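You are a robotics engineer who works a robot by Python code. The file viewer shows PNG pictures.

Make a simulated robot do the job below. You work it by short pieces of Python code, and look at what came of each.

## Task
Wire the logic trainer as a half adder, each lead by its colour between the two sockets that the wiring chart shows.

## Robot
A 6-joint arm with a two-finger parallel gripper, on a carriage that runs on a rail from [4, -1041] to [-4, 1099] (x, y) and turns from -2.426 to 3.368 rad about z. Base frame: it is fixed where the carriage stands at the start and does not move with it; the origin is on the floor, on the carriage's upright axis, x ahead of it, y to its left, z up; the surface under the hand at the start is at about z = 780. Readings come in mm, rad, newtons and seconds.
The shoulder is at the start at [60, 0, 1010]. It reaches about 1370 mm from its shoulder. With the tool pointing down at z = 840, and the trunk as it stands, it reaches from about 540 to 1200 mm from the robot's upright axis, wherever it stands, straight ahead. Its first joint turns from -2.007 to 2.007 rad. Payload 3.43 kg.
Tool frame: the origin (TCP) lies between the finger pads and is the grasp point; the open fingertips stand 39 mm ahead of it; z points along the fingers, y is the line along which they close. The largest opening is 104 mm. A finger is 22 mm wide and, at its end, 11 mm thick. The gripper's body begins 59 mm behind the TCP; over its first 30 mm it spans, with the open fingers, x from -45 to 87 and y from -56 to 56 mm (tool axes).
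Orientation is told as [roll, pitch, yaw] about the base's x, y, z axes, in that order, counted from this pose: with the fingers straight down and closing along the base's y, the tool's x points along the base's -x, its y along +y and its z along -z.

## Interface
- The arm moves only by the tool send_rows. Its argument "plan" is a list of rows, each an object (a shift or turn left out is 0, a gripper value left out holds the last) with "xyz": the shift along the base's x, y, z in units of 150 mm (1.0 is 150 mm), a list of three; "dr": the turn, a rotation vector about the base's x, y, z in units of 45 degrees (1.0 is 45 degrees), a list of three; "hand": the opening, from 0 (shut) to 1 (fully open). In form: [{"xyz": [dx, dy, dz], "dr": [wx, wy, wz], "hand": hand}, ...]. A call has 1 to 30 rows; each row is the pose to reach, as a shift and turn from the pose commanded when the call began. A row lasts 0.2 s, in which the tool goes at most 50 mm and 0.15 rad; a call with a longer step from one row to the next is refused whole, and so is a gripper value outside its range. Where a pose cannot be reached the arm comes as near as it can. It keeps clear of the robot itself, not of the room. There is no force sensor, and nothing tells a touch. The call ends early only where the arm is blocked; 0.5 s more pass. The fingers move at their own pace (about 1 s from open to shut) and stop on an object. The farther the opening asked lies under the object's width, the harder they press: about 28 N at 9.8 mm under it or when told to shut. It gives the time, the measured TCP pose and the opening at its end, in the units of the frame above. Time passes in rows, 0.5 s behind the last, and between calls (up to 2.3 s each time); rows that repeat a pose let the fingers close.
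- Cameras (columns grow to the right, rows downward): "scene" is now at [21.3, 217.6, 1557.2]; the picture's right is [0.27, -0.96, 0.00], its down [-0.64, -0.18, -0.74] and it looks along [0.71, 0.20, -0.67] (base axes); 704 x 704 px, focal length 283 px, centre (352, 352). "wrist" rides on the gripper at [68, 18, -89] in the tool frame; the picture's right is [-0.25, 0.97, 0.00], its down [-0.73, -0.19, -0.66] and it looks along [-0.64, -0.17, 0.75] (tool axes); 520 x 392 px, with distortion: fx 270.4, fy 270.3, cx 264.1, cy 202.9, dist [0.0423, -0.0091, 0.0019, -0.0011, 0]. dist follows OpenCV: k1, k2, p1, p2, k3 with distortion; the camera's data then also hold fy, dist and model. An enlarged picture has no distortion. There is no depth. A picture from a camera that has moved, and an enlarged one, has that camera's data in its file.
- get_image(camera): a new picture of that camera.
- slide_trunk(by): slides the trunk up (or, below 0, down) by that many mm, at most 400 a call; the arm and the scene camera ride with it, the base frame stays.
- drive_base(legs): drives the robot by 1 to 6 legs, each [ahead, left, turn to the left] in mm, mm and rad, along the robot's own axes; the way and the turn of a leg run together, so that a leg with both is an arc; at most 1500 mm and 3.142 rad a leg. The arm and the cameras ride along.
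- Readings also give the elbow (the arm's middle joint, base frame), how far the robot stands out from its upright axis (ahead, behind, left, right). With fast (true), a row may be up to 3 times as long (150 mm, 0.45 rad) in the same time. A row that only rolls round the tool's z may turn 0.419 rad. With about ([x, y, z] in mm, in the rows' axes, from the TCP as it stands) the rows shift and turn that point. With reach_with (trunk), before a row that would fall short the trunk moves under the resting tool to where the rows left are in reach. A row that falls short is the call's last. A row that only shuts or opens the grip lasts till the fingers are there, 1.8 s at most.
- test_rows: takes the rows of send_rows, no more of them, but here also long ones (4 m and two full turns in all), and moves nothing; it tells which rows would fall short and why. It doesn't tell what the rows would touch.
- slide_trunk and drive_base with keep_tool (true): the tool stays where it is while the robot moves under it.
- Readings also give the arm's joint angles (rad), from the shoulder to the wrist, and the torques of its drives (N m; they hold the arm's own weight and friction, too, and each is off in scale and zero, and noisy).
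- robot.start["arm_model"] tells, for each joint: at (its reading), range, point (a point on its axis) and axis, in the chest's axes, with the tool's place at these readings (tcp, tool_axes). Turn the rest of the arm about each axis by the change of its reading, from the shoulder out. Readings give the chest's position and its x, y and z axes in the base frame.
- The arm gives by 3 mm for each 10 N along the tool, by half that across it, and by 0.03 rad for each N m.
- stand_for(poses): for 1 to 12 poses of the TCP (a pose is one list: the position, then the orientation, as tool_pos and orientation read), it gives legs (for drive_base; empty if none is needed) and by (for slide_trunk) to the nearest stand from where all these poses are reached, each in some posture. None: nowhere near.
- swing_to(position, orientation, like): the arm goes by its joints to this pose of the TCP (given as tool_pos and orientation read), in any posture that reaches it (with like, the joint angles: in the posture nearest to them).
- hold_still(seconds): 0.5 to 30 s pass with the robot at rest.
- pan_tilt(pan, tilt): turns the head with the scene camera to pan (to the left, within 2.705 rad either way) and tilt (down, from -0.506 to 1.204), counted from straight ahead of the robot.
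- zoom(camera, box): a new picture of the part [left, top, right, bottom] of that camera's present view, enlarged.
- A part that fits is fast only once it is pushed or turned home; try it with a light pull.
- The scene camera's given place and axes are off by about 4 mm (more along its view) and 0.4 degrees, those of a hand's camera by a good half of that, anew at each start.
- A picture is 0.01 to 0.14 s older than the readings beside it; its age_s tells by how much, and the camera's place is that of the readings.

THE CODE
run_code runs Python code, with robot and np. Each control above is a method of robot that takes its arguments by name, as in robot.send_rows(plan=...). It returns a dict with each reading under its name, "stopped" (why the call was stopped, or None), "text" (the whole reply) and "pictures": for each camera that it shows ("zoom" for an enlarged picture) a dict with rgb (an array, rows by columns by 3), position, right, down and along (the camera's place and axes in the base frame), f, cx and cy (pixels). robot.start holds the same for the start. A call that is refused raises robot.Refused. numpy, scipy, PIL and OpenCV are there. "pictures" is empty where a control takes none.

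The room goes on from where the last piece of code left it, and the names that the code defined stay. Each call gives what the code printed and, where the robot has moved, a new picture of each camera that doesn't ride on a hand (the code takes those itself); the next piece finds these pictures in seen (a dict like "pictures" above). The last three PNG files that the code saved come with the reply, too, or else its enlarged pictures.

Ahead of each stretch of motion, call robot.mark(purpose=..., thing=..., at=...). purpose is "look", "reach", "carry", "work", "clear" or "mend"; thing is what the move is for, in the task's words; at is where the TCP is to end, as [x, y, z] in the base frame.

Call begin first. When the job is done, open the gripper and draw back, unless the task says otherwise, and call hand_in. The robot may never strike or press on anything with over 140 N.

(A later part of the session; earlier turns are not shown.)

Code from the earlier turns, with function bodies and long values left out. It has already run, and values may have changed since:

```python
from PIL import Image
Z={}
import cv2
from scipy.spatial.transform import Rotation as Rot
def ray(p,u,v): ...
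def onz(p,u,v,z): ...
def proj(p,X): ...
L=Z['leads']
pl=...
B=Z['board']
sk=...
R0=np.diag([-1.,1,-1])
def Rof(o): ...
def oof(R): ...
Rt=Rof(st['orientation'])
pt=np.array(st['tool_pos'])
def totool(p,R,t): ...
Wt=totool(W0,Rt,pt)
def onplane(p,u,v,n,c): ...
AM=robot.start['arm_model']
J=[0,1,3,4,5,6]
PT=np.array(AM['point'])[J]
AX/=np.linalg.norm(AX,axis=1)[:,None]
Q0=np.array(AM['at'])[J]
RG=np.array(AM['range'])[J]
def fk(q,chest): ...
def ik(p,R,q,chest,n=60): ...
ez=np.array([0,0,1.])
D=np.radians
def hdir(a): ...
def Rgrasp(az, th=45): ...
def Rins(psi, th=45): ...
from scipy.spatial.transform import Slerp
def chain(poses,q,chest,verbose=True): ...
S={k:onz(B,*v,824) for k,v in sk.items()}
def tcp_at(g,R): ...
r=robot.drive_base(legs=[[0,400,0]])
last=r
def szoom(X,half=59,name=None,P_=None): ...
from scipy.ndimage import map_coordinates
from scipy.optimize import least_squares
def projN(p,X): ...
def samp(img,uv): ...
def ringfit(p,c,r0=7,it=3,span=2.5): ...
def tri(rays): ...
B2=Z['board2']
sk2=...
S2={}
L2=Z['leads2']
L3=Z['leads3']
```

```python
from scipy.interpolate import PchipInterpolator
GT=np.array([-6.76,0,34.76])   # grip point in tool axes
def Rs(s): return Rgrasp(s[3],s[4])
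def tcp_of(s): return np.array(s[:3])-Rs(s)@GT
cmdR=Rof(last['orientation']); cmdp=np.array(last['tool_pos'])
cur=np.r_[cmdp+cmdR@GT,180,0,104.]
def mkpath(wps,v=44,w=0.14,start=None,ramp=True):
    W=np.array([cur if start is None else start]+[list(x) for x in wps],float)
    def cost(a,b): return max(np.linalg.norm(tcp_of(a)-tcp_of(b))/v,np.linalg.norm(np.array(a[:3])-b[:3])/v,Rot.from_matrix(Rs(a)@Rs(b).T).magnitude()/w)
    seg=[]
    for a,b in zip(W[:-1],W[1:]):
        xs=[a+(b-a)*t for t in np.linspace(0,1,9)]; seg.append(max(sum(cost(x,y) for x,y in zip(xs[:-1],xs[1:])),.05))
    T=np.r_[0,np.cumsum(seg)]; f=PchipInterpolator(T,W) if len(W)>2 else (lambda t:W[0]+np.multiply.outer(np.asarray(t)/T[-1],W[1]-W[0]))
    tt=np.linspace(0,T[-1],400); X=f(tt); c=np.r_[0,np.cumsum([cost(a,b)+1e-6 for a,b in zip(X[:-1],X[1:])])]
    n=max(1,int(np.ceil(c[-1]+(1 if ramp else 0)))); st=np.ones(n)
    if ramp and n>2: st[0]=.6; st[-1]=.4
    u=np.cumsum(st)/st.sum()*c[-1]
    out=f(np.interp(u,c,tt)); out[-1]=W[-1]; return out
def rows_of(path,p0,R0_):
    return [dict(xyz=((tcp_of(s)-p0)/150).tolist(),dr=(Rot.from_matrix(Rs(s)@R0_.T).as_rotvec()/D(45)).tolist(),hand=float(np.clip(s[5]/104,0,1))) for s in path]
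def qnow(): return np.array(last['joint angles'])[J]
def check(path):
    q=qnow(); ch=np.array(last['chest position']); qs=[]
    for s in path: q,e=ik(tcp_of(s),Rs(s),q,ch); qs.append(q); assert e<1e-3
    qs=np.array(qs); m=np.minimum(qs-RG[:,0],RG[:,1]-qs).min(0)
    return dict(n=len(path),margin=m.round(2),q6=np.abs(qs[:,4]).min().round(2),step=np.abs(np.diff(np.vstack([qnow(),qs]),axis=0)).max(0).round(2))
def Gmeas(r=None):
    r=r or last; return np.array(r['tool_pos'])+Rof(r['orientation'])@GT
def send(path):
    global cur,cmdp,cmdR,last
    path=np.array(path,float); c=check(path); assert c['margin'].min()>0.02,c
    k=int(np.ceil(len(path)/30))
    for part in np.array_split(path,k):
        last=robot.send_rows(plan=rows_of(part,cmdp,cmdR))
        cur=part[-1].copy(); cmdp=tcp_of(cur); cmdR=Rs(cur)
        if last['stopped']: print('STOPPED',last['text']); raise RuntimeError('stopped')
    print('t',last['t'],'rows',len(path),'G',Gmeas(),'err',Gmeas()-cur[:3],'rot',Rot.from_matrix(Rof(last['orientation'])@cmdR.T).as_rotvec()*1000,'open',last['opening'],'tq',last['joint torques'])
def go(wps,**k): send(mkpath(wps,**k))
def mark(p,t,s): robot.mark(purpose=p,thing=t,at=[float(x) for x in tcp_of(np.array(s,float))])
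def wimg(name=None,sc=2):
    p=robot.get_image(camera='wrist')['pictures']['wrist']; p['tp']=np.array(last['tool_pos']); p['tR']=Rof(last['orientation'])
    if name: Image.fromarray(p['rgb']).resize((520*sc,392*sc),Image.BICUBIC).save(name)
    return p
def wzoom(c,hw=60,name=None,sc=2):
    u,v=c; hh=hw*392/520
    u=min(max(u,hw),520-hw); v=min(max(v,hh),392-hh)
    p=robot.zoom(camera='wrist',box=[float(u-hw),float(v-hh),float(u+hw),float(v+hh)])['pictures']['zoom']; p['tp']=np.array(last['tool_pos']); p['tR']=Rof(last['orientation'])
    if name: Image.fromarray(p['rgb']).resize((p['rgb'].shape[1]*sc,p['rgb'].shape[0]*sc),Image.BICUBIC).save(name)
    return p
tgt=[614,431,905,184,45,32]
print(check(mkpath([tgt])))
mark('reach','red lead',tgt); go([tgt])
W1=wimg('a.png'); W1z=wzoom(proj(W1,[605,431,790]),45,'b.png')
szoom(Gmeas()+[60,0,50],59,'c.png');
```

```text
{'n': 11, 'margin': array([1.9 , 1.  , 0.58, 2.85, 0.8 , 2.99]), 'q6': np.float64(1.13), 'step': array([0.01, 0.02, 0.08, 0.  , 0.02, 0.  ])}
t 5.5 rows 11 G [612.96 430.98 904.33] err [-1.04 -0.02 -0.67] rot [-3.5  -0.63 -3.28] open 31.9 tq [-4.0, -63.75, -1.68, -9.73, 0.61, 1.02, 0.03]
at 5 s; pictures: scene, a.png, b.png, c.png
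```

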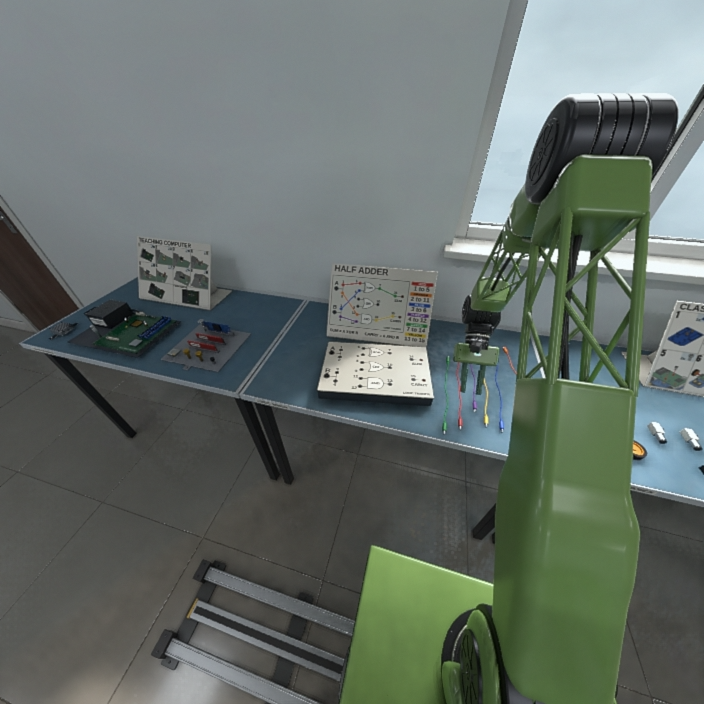

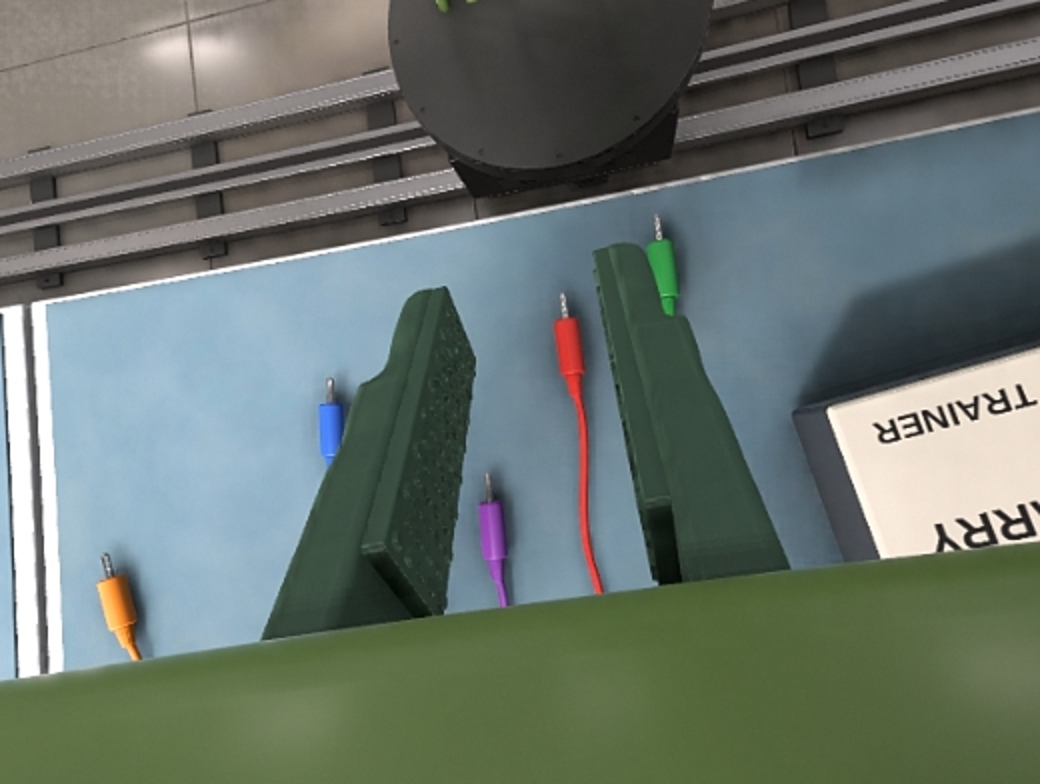

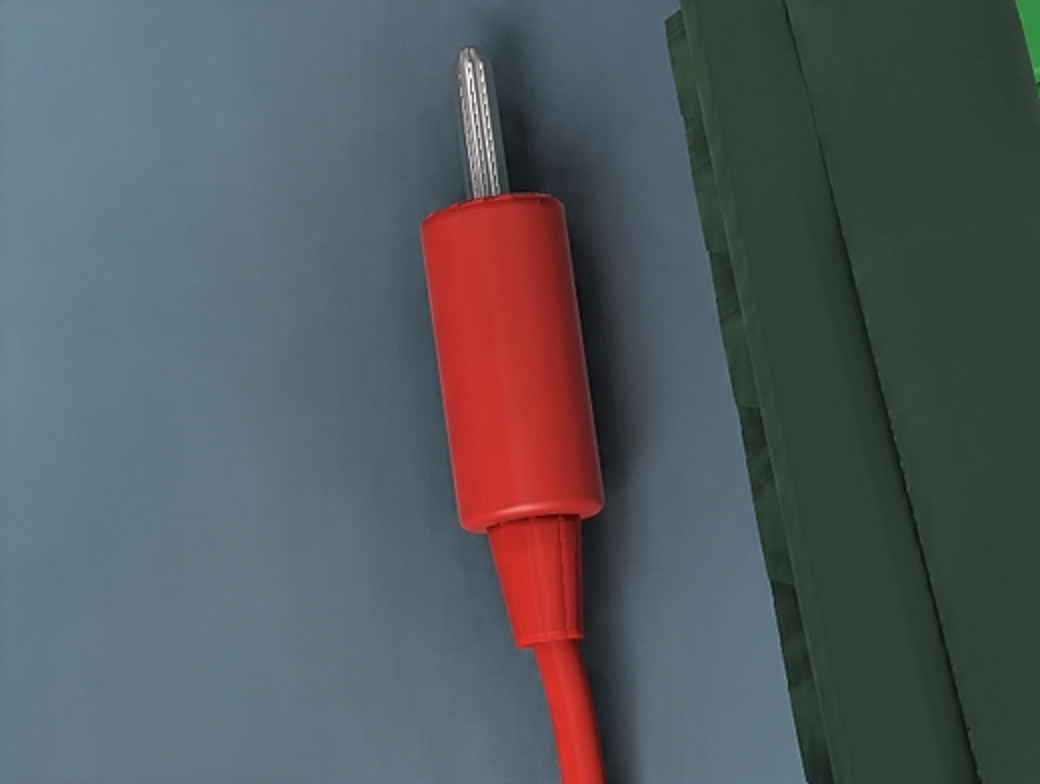

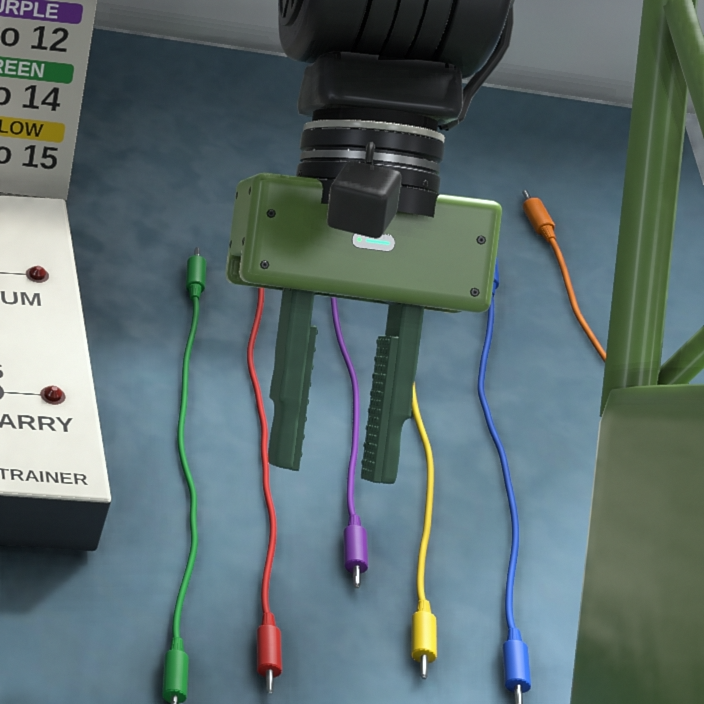

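```python
Wt1=totool(W1,W1['tR'],W1['tp']); print(Wt1['position'])
Wc=dict(Wt1); Wc['position']=np.array([66.4,17.0,-89.5])
for y in (-16,-19):
  for q in [(444,286),(476,360),(385,548)]: print(y,onplane(Wc,q[0]/2-.25,q[1]/2-.25,(0,1,0),y))
PR,PLn,PIN=6.0,26.0,14.0
COL=dict(red=(200,35,35),green=(30,150,60),blue=(35,80,200),yellow=(220,190,30),purple=(120,45,170),orange=(230,115,30))
def axis_of(az,el): return np.cos(D(el))*hdir(az)+np.sin(D(el))*ez
def outline(p,F,a,r,l,side=(2.5,23.5),ends=(1,1)):
    # model points (3D) and outward nudges
    o=p['position']; v=o-F; v=v-(v@a)*a; d=np.linalg.norm(v); v/=d; w=np.cross(a,v); ph=np.arccos(r/d)
    X=[];N=[];T=[]
    for sg in (1,-1):
        n=np.cos(ph)*v+sg*np.sin(ph)*w
        for s in np.linspace(side[0],side[1],14): X.append(F-a*s+r*n);N.append(n);T.append(0 if sg>0 else 1)
    for e,(C_,sg) in enumerate(((F,1),(F-a*l,-1))):
        if not ends[e]: continue
        facing=(o-C_)@a*sg>0
        for t in ([-50,-44,-38,-32,32,38,44,50] if e==0 else [-56,-50,50,56]):
            n=np.cos(D(t))*(-v if facing else v)+np.sin(D(t))*w
            X.append(C_+(r-.3)*n);N.append(sg*a);T.append(2+e)
    return np.array(X),np.array(N),np.array(T)
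def chroma(rgb):
    f=rgb.astype(float); return f
def edges(p,X,N,span):
    f=p['rgb'].astype(float); U=projN(p,X); V=projN(p,X+N*.5)-U; V/=np.linalg.norm(V,axis=1)[:,None]
    ss=np.arange(-span,span+.01,.25); E=[];ok=[]
    H,W_=f.shape[:2]
    for u,v in zip(U,V):
        uv=u+np.outer(ss,v)
        if uv.min()<0 or uv[:,0].max()>W_-1 or uv[:,1].max()>H-1: E.append(u);ok.append(False);continue
        c=np.stack([samp(f[...,k],uv) for k in range(3)],1)
        g=np.linalg.norm(c[6:]-c[:-6],axis=1); i=np.argmax(g); lo,hi=max(i-5,0),min(i+6,len(g)); w=np.maximum(g[lo:hi]-.5*g[i],0)
        s=(ss[3:-3][lo:hi]*w).sum()/max(w.sum(),1e-9); E.append(u+s*v); ok.append(g[i]>12)
    return np.array(E),V,np.array(ok)
def fitplug(ps,x0,free,spans=(9,5,3),draw=None,prior=None,**kw):
    # x = Fx,Fy,Fz,az,el,r,l
    x=np.array(x0,float); free=list(free)
    def model(x,p): return outline(p,x[:3],axis_of(x[3],x[4]),x[5],x[6],**kw)
    for sp in spans:
        obs=[edges(p,*model(x,p)[:2],sp) for p in ps]
        def res(y):
            z=x.copy(); z[free]=y
            r=[(((projN(p,model(z,p)[0])-E)*V).sum(1))[ok] for p,(E,V,ok) in zip(ps,obs)]
            if prior: r.append(prior(z))
            return np.concatenate(r)
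        s=least_squares(res,x[free],loss='cauchy',f_scale=.5); x[free]=s.x
    if draw:
        ims=[]
        for p,(E,V,ok) in zip(ps,obs):
            im=cv2.resize(p['rgb'],None,fx=2,fy=2,interpolation=cv2.INTER_CUBIC)
            for u in projN(p,model(x,p)[0]): cv2.circle(im,(int(u[0]*2+1),int(u[1]*2+1)),2,(255,255,255),-1)
            a=axis_of(x[3],x[4])
            for u in projN(p,[x[:3]+a*PIN]): cv2.circle(im,(int(u[0]*2+1),int(u[1]*2+1)),4,(255,0,255),1)
            ims.append(im)
        Image.fromarray(np.hstack(ims)).save(draw)
    return x,np.median(np.abs(s.fun)),len(s.fun)
def init2(p,f,b,z,sc=2):
    F=onz(p,f[0]/sc-.25,f[1]/sc-.25,z);Bk=onz(p,b[0]/sc-.25,b[1]/sc-.25,z); d=F-Bk
    return [*F,np.degrees(np.arctan2(d[1],d[0]))%360,0,PR,PLn]
x0=init2(W1z,(492,208),(533,518),787);print(x0)
x1,e,n=fitplug([W1z],x0,[0,1,2,3,6],draw='a.png');print(x1,e,n)
print('tip',onz(W1z,468/2,44/2,x1[2])-x1[:3])
```

```text
[ 68.18  18.55 -89.45]
-16 [ 13.73 -16.    19.39]
-16 [ -8.51 -16.    20.93]
-16 [ 13.01 -16.   -48.49]
-19 [  8.95 -19.    29.29]
-19 [-15.32 -19.    30.97]
-19 [  8.15 -19.   -44.76]
[np.float64(588.7634064616631), np.float64(430.2113408846094), np.float64(787.0), np.float64(180.49520317044798), 0, 6.0, 26.0]
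[589.99 430.42 791.33 180.83   0.     6.    25.82] 0.09456054790822016 40
tip [-14.11  -0.11   0.  ]
at 5 s; pictures: a.png
```

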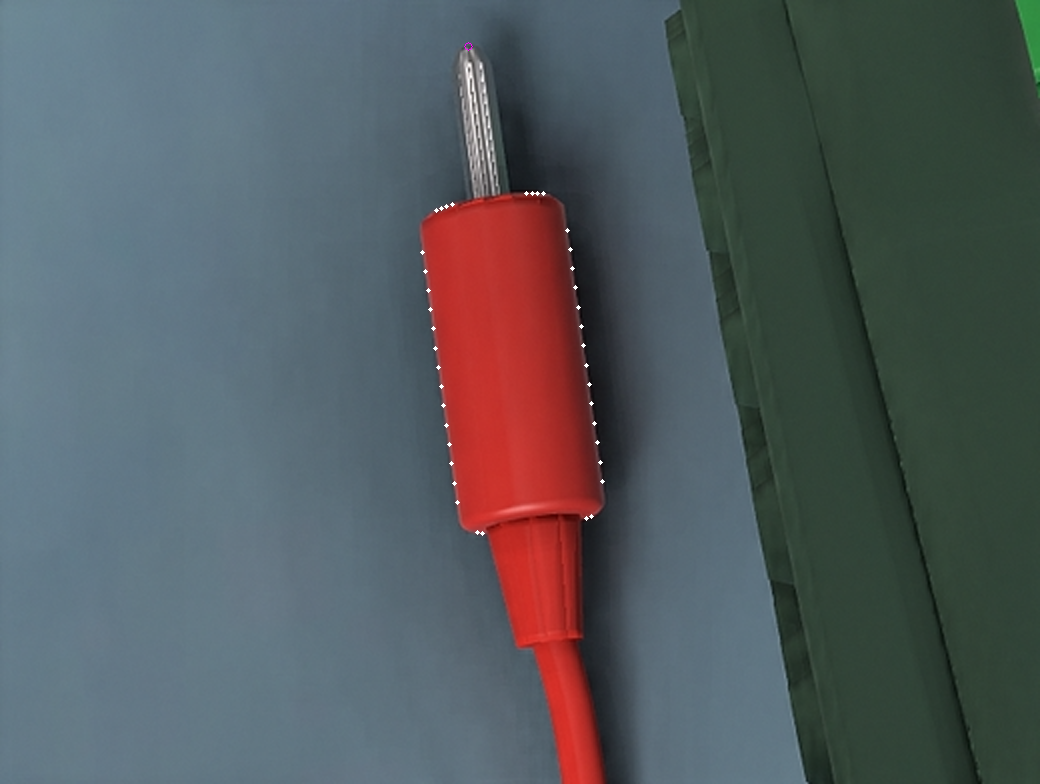

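```python
Z['wa32']=wzoom((228,165),45,'a.png'); Z['wb32']=wzoom((305,140),45,'b.png'); Z['wc32']=wzoom((200,285),45,'c.png')
for k in ('wa','wb'): Z[k]['tp']=pt; Z[k]['tR']=Rt
def tdir(p,u,v,sc=1):
    o,d=ray(p,(u+.5)/sc-.5,(v+.5)/sc-.5); d=p['tR'].T@d; return d
print(tdir(Z['wa'],205,85),tdir(Z['wa'],302,257),tdir(Z['wb'],230,122),tdir(Z['wb'],229,338))
```

```text
[-0.35 -0.46  0.82] [-0.47 -0.43  0.77] [-0.39  0.26  0.88] [-0.5   0.24  0.83]
at 5 s; pictures: a.png, b.png, c.png
```

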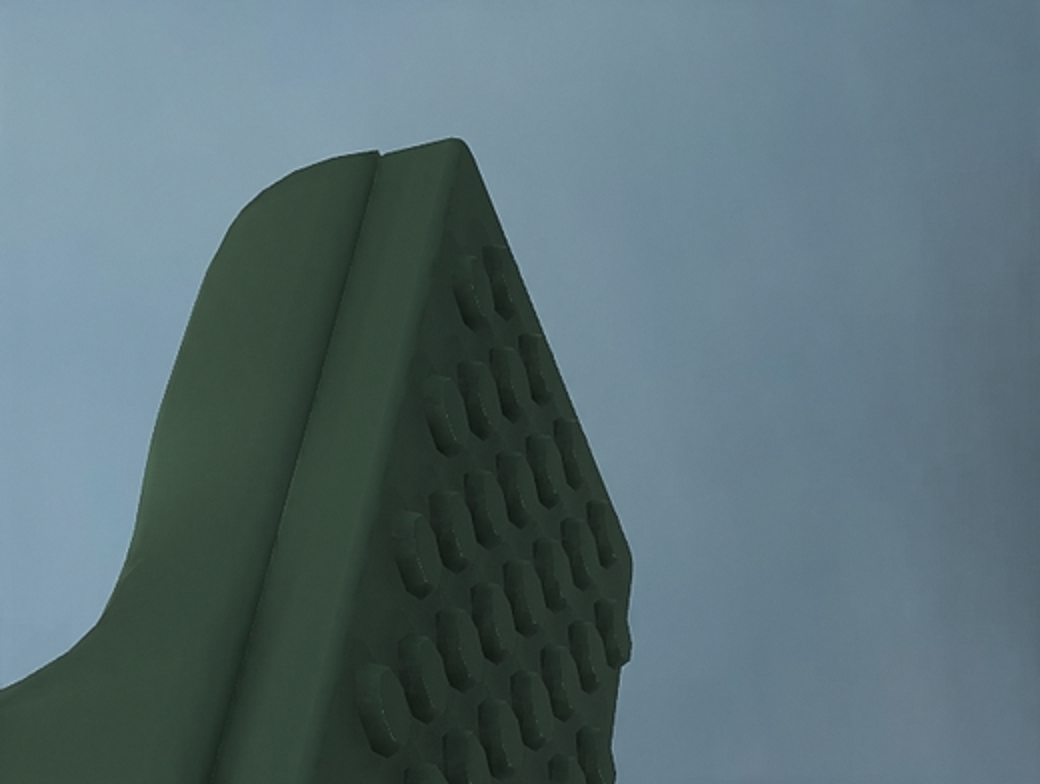

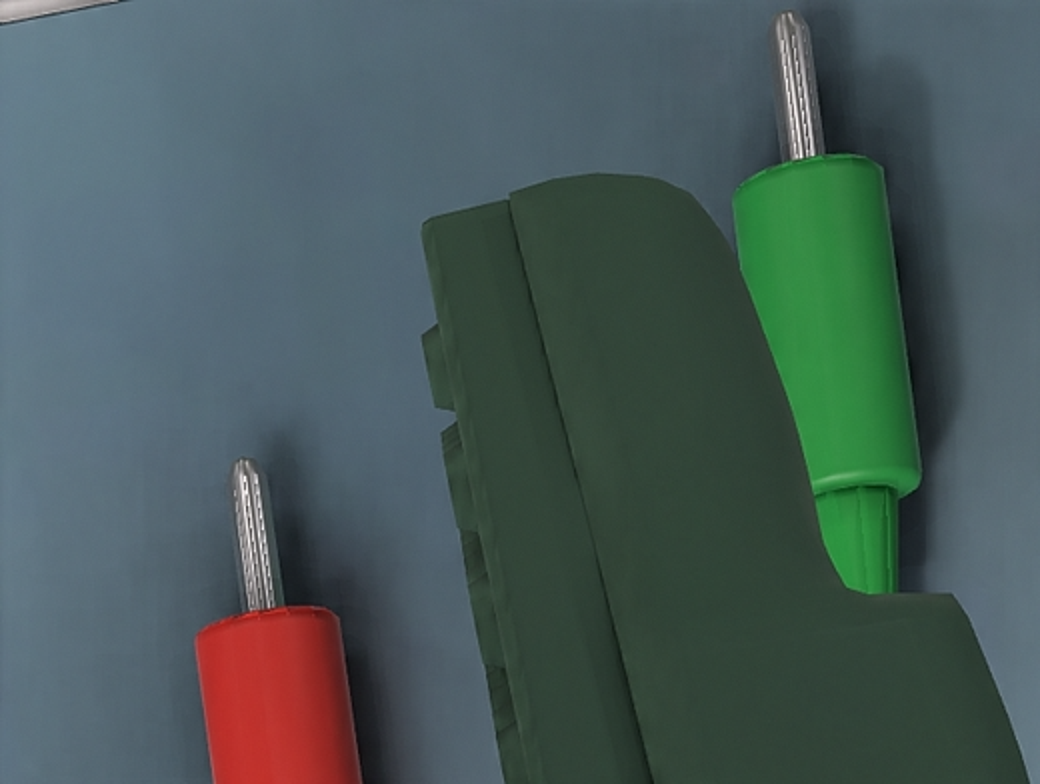

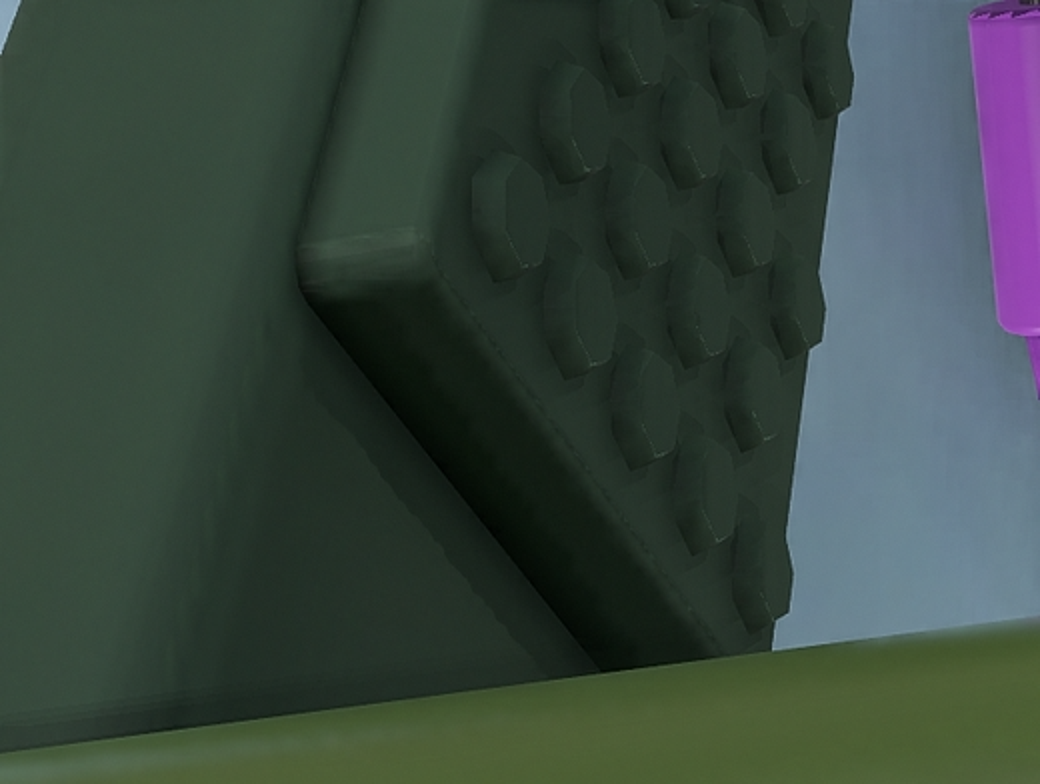

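```python
def dx1(d): return d/-d[0]
a1,a2,b1,b2=[dx1(x) for x in (tdir(Z['wa'],205,84),tdir(Z['wa'],303,258),tdir(Z['wb'],230,121),tdir(Z['wb'],229,338))]
c1,c2,d1=[dx1(x) for x in (tdir(Z['wa32'],461,136,2),tdir(Z['wa32'],635,558,2),tdir(Z['wb32'],421,222,2))]
np.set_printoptions(precision=4);print(a1,b1,c1,d1);print(a2,b2,c2);np.set_printoptions(precision=2)
g104=b1[1]-a1[1]; g32=d1[1]-c1[1]; dX=(104.1-31.9)/(g104-g32); print('dX',dX,'gap',g104*dX,g32*dX)
print('open',a1*dX,b1*dX,a2*(a1[1]*dX/a2[1]),b2*(b1[1]*dX/b2[1]))
print('32',c1*dX,d1*dX,c2*(c1[1]*dX/c2[1]))
print(tdir(Z['wc32'],425,240,2), dx1(tdir(Z['wc32'],425,240,2))*dX)
```

```text
[-1.     -1.293   2.3147] [-1.      0.6728  2.2925] [-1.     -0.6153  2.0614] [-1.      0.0126  2.0549]
[-1.     -0.9232  1.6467] [-1.      0.4842  1.6529] [-1.     -0.4384  1.4774]
dX 53.96763917528507 gap 106.0878745325583 33.88787453255833
open [-53.97 -69.78 124.92] [-53.97  36.31 123.72] [-75.58 -69.78 124.47] [-74.98  36.31 123.93]
32 [-53.97 -33.21 111.25] [-53.97   0.68 110.9 ] [-75.74 -33.21 111.9 ]
[-0.71 -0.44  0.55] [-53.97 -33.59  42.13]
at 5 s; pictures: none, as the robot has not moved
```

```python
CAMP=np.array([64.7,16.5,-85.3])
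M=np.array([(np.array(Wt[k])+np.array(Wt1[k]))/2 for k in('right','down','along')]).T; U_,_,V_=np.linalg.svd(M); CAMR=U_@V_
print(np.abs(np.array(Wt['along'])-Wt1['along']).max()*1000)
GT=np.array([-10.75,0,22.1])+5.3*np.array([.7071,0,-.7071]); cur[:3]=cmdp+cmdR@GT; print(GT,cur)
def fix(p):
    q=dict(p); R=p['tR']; q['position']=p['tp']+R@CAMP
    q['right'],q['down'],q['along']=(R@CAMR).T; return q
_wimg,_wzoom=wimg,wzoom
def stamp(p):   # camera pose from the commanded grip point and the measured orientation
    p['tpm']=p['tp']; p['tp']=cur[:3]-p['tR']@GT; return fix(p)
def wimg(*a,**k): return stamp(_wimg(*a,**k))
def wzoom(*a,**k): return stamp(_wzoom(*a,**k))
W1z=stamp(W1z); W1=stamp(W1)
x1,e,n=fitplug([W1z],init2(W1z,(492,208),(533,518),786),[0,1,2,3,6]);print(x1,e,n)
GS=20.0
def gpt(x): return x[:3]-axis_of(x[3],x[4])*GS
tgt=[*(gpt(x1)+[0,0,25]),x1[3],45,25]
mark('reach','red lead',tgt); go([tgt])
W2=wimg('a.png'); W2z=wzoom(proj(W2,x1[:3]+[6,0,0]),55)
x2,e,n=fitplug([W2z],x1,[0,1,2,3,6],spans=(14,6,3),draw='b.png');print(x2,e,n)
print(fitplug([W1z,W2z],x2,[0,1,2,3,5,6]))
szoom(cur[:3],30,'c.png');
```

```text
3.1603528172567397
[-7.    0.   18.35] [625.74 431.82 916.43 184.    45.    32.  ]
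[590.58 427.91 786.68 180.85   0.     6.    25.82] 0.09486055530864938 40
t 7.2 rows 4 G [607.7  429.62 812.06] err [-2.87  1.41  0.38] rot [-0.69 -1.41 -6.15] open 24.8 tq [-3.76, -65.63, 0.03, -6.8, 0.67, 0.88, -0.34]
[591.8  426.93 785.63 180.78   0.     6.    25.88] 0.07023082001804766 40
(array([609.14, 434.58, 849.24, 180.78,   0.  ,   3.45,  14.97]), np.float64(0.15419040667464626), 47)
at 7 s; pictures: scene, a.png, b.png, c.png
```

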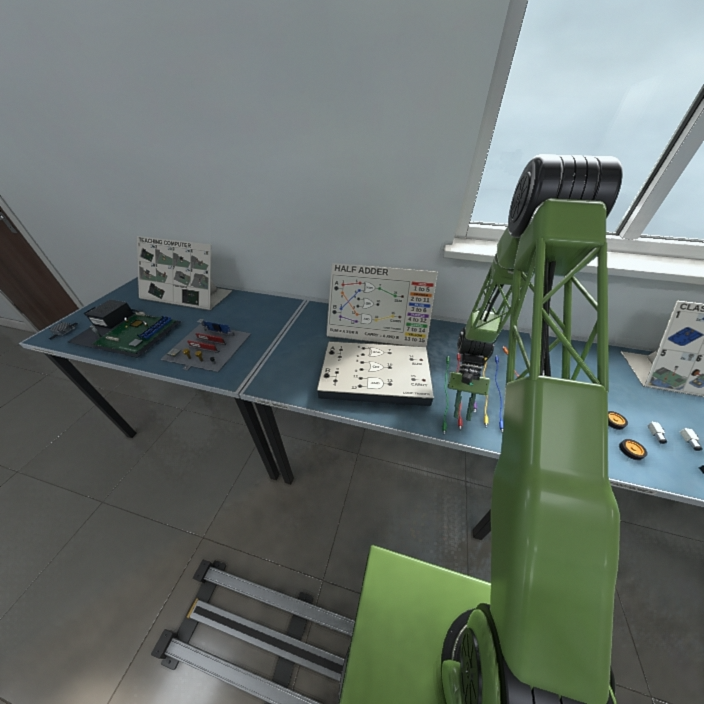

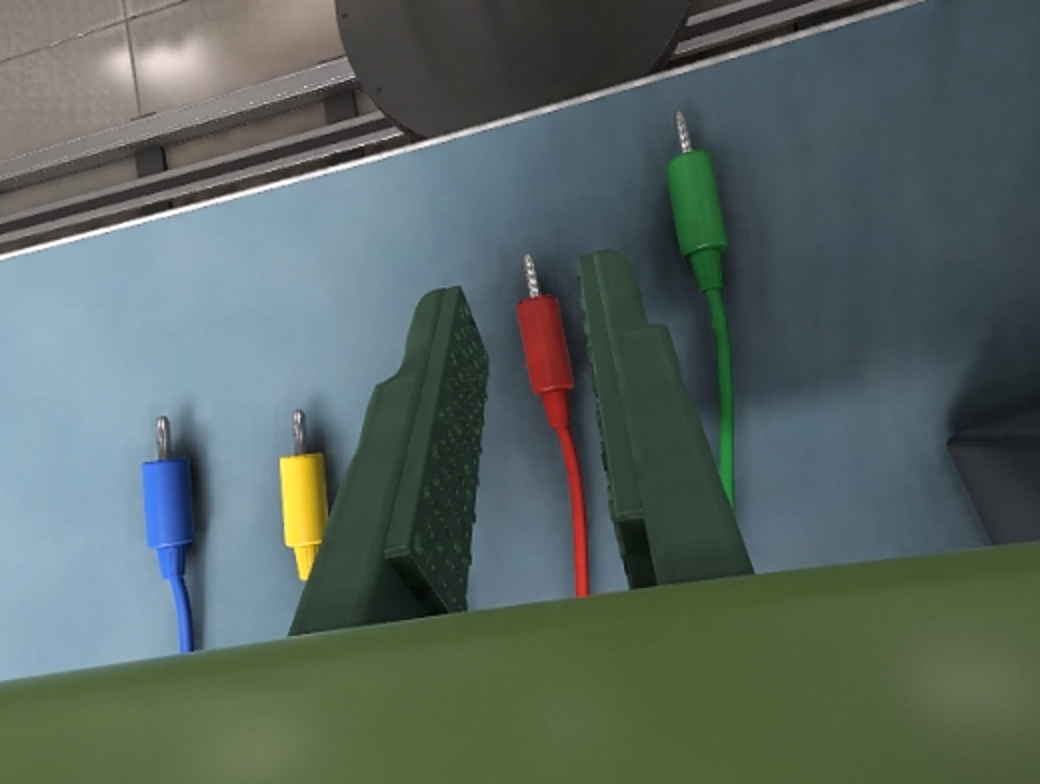

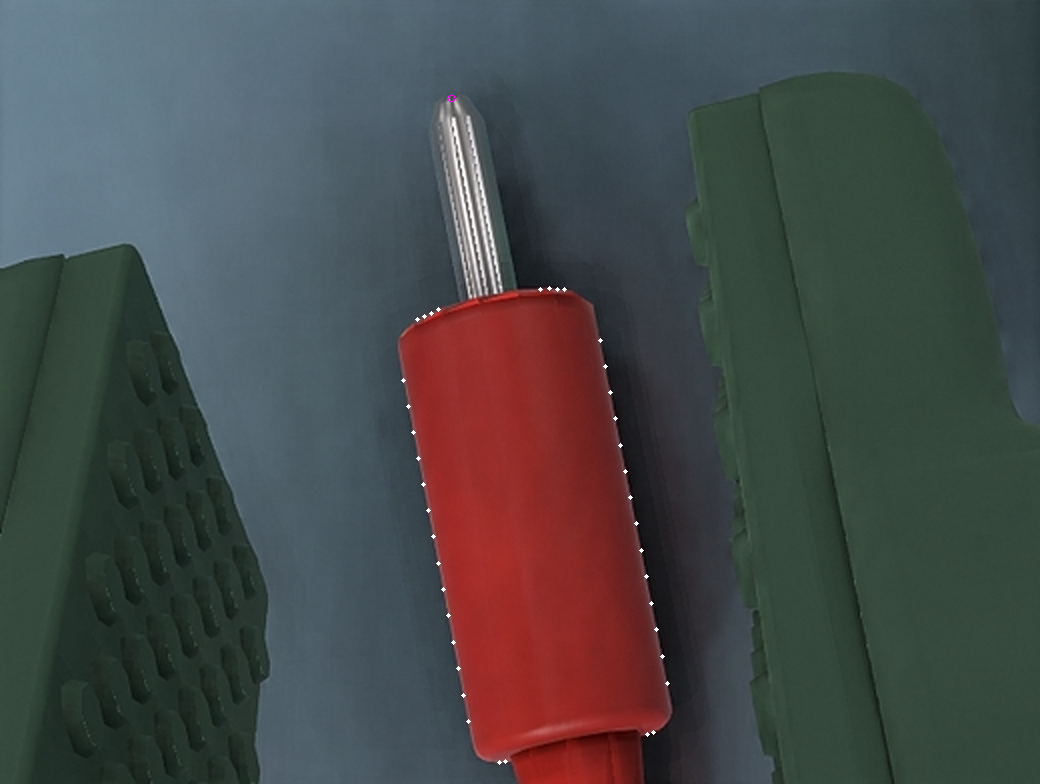

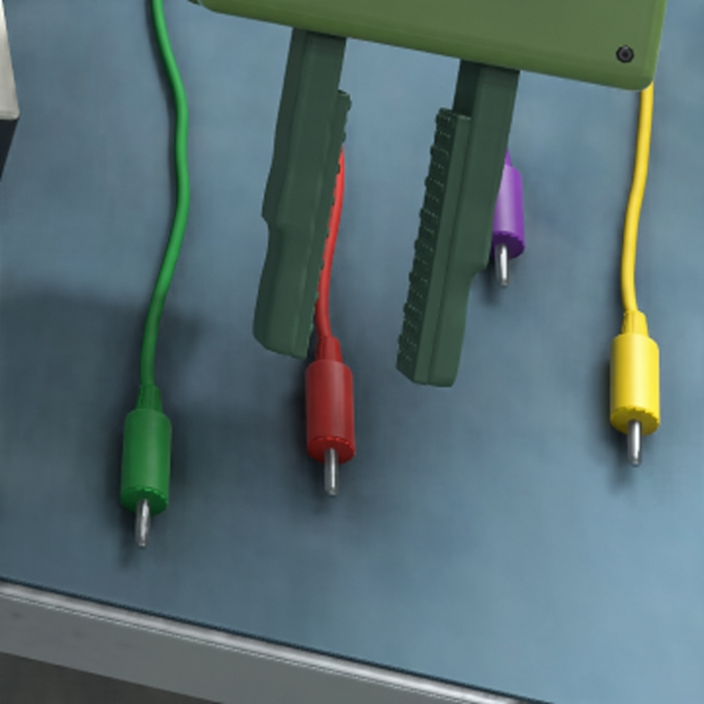

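```python
rr=robot.get_image(camera='wrist'); p=rr['pictures']['wrist']; print({k:v for k,v in rr.items() if k!='pictures'})
NOM=np.array([68.2,18.4,-89.2])
def pose_from_pic(p):
    R=np.array([p['right'],p['down'],p['along']]).T@CAMR.T; U_,_,V_=np.linalg.svd(R); R=U_@V_
    return np.array(p['position'])-R@NOM,R
t_,R_=pose_from_pic(p); print(t_+R_@GT-cur[:3],Rot.from_matrix(R_@cmdR.T).as_rotvec()*1000)
W3z=wzoom(proj(W2,x1[:3]+[6,0,0]),55)
x3,e,n=fitplug([W3z],x2,[0,1,2,3,6]);print(x3,e,n)
print(last['text'])
ch=np.array(last['chest position']); t,R,_,_=fk(qnow(),ch); print(t+R@GT-cur[:3],Rot.from_matrix(R@cmdR.T).as_rotvec()*1000)
```

```text
{'stopped': None, 'text': 'taken', 'taken': ''}
[-1.98  1.1   0.11] [-0.29  0.26 -3.82]
[591.79 426.92 785.62 180.78   0.     6.    25.88] 0.07429488492874109 40
t: 7.2
tool_pos: [615.7, 429.7, 830.0]
orientation: [-0.001, 0.784, 0.008]
opening: 24.8
joint angles: [-0.044, 0.871, 0.0, 2.037, 0.026, 1.018, 0.01]
joint torques: [-3.76, -65.63, 0.03, -6.8, 0.67, 0.88, -0.34]
elbow: [615.2, 425.0, 1419.7]
joints allow a turn about the tool's z of: [2.967, -2.967]
trunk travel left (down, up): [-625.0, 365.0]
robot x, y, heading: [-3.3, 399.4, -0.003]
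stands out: [825.0, 293.0, 928.0, 1673.0]
chest position: [-1.8, 400.2, 1009.6]
chest axes: [[1.0, -0.0008, -0.0001], [0.0008, 1.0, 0.0], [0.0001, 0.0, 1.0]]
head pan, tilt: [0.276, 0.735]
[-3.32  1.27  0.34] [-0.88 -0.73 -3.26]
at 7 s; pictures: 038_zoom.png
```

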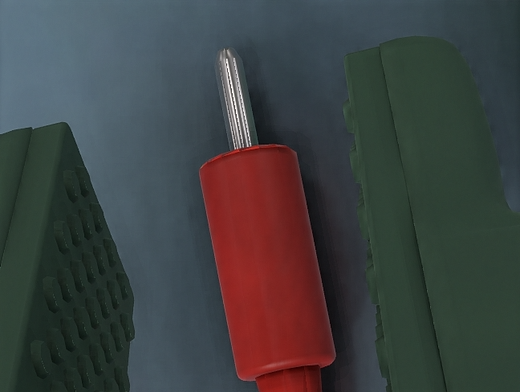

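```python
def grasp(x,thing,th=45,dz=0.,op=19,az=None):
    az=x[3] if az is None else az
    az=cur[3]+((az-cur[3]+180)%360-180)
    tgt=[*(gpt(x)+[0,0,dz]),az,th,op]
    mark('reach',thing,tgt)
    path=list(mkpath([tgt],v=12)); path.append(np.r_[tgt[:5],0.]); path.append(np.r_[tgt[:5],0.])
    send(path)
grasp(x3,'red lead')
W4=wimg('a.png'); W4z=wzoom(proj(W4,x3[:3]+[5,0,0]),65)
x4,e,n=fitplug([W4z],x3,[0,1,2,3],spans=(14,6,3),draw='b.png',side=(1.5,4.5),ends=(1,0));print(x4,e,n)
szoom(cur[:3],30,'c.png');
```

```text
t 8.9 rows 6 G [611.08 428.65 785.47] err [-0.71  1.46 -0.15] rot [ 0.71 -0.39 -6.3 ] open 12.0 tq [-5.76, -66.82, -1.68, -5.16, 0.13, 0.77, 0.03]
[586.43 424.91 775.63 184.06   0.     6.    25.88] 0.32282080241937994 25
at 9 s; pictures: scene, a.png, b.png, c.png
```

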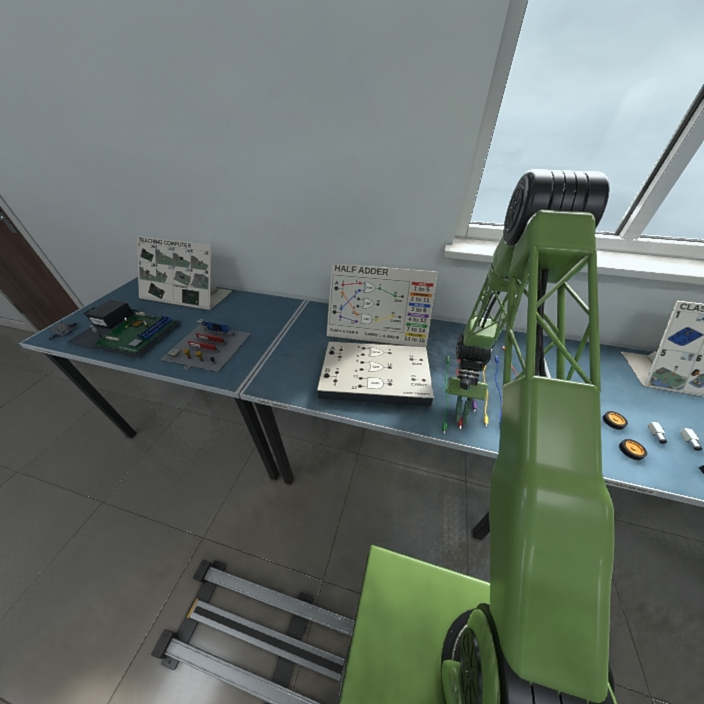

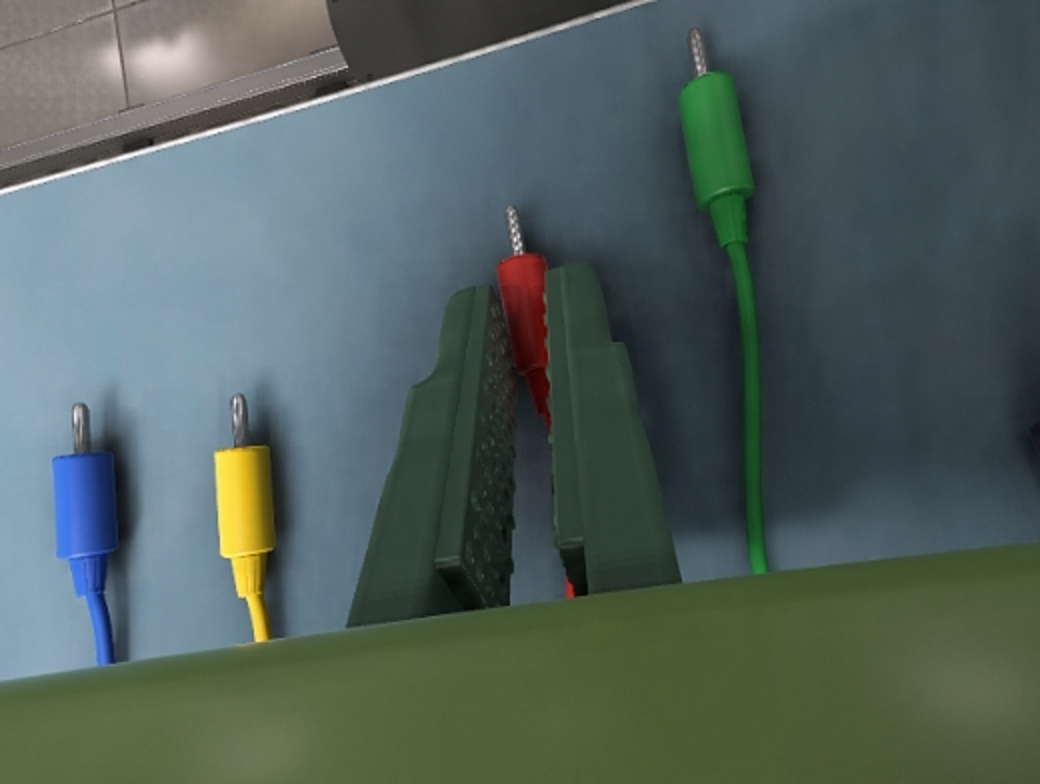

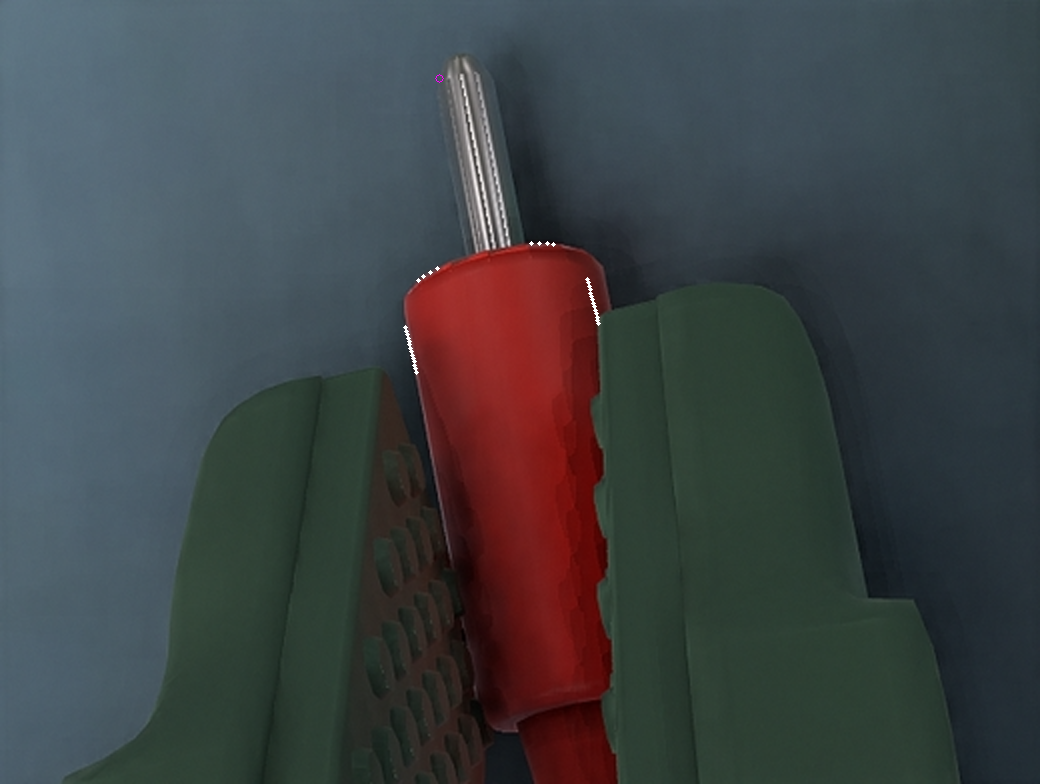

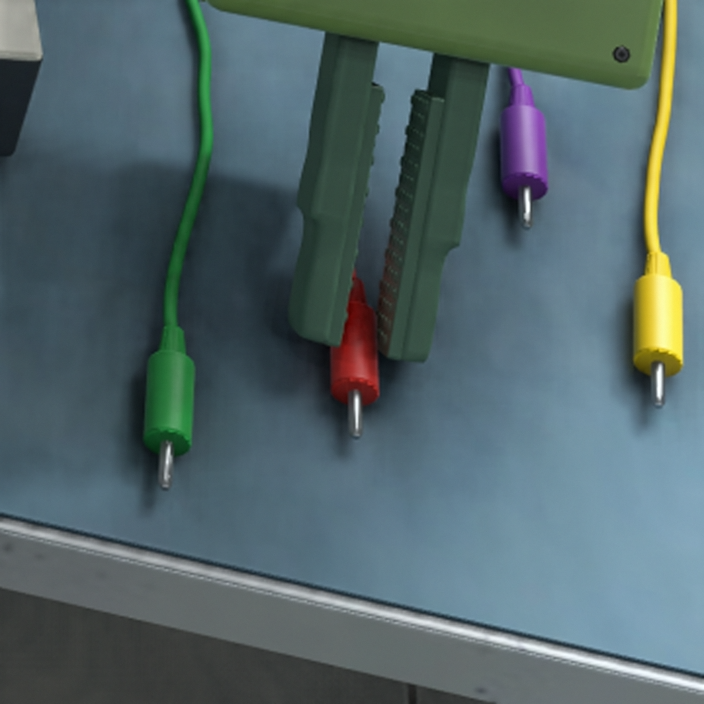

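```python
REF=W4z; REFs=cur.copy()
def mkpath(wps,v=44,w=0.14,start=None,r0=1,r1=1):
    W=np.array([cur if start is None else start]+[list(x) for x in wps],float)
    def cost(a,b): return max(np.linalg.norm(tcp_of(a)-tcp_of(b))/v,np.linalg.norm(np.array(a[:3])-b[:3])/v,Rot.from_matrix(Rs(a)@Rs(b).T).magnitude()/w)
    seg=[]
    for a,b in zip(W[:-1],W[1:]):
        xs=[a+(b-a)*t for t in np.linspace(0,1,9)]; seg.append(max(sum(cost(x,y) for x,y in zip(xs[:-1],xs[1:])),.05))
    T=np.r_[0,np.cumsum(seg)]; f=PchipInterpolator(T,W) if len(W)>2 else (lambda t:W[0]+np.multiply.outer(np.asarray(t)/T[-1],W[1]-W[0]))
    tt=np.linspace(0,T[-1],400); X=f(tt); c=np.r_[0,np.cumsum([cost(a,b)+1e-6 for a,b in zip(X[:-1],X[1:])])]
    n=1
    while True:
        i=np.arange(n); st=np.minimum(1,np.minimum((i+1)/(r0+1),(n-i)/(r1+1)))
        if st.sum()>=c[-1]: break
        n+=1
    u=np.cumsum(st)/st.sum()*c[-1]
    out=f(np.interp(u,c,tt)); out[-1]=W[-1]; return out
# board frame (scene estimate, shifted to agree with the wrist camera's view of the red plug)
UU=S2[5]-S2[1]; VV=(S2[1]-S2[4]+S2[5]-S2[12]); VV/=np.linalg.norm(VV); UU=np.cross(VV,ez); BO=(S2[8]+S2[9])/2+UU*52+VV*2.5
print('az v',np.degrees(np.arctan2(VV[1],VV[0])),BO)
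UV={k:np.array([(S2[k]-BO)@UU,(S2[k]-BO)@VV]) for k in S2}; print(UV)
print('red tip scene',onz(L2,227,421,786),'wrist',x3[:3]+axis_of(x3[3],0)*14)
def buv(u,v,h=0): return BO+UU*u+VV*v+ez*h
wps=[[640,430,850,180,30,0],[730,440,1010,165,-10,0],[760,500,1130,135,-38,0],[*buv(75,-5,306),104,-45,0]]
path=mkpath(wps,r0=2,r1=4); print(check(path))
mark('carry','red lead',wps[-1]); send(path)
szoom(cur[:3]-[0,0,130],80,'a.png'); W5=wimg('b.png'); W5z=wzoom(proj(W4,x3[:3]+[5,0,0]),65,'c.png')
```

```text
az v 10.482748436136553 [750.71 733.65 824.  ]
{1: array([-138.69,   78.95]), 2: array([-138.68,   38.05]), 3: array([-138.68,  -43.69]), 4: array([-138.69,  -84.55]), 5: array([-51.99,  95.64]), 6: array([-51.99,  58.82]), 7: array([50.13, 77.7 ]), 8: array([-51.99,  15.93]), 9: array([-52.01, -20.93]), 10: array([50.11, -2.13]), 11: array([-51.98, -63.85]), 12: array([ -52.  , -100.63]), 13: array([ 50.08, -81.94]), 14: array([131.89,  49.3 ]), 15: array([131.83, -53.02])}
red tip scene [584.18 428.03 786.  ] wrist [577.8  426.73 785.62]
{'n': 20, 'margin': array([1.38, 0.68, 0.43, 1.79, 0.75, 0.69]), 'q6': np.float64(0.34), 'step': array([0.06, 0.08, 0.08, 0.27, 0.14, 0.37])}
t 12.6 rows 20 G [ 757.32  515.93 1130.59] err [  -2.12 -143.06    0.59] rot [ 87.74  42.15 470.77] open 12.0 tq [-4.26, -46.52, 0.01, -14.14, 0.17, 0.34, -0.05]
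at 14 s; pictures: scene, a.png, b.png, c.png
```

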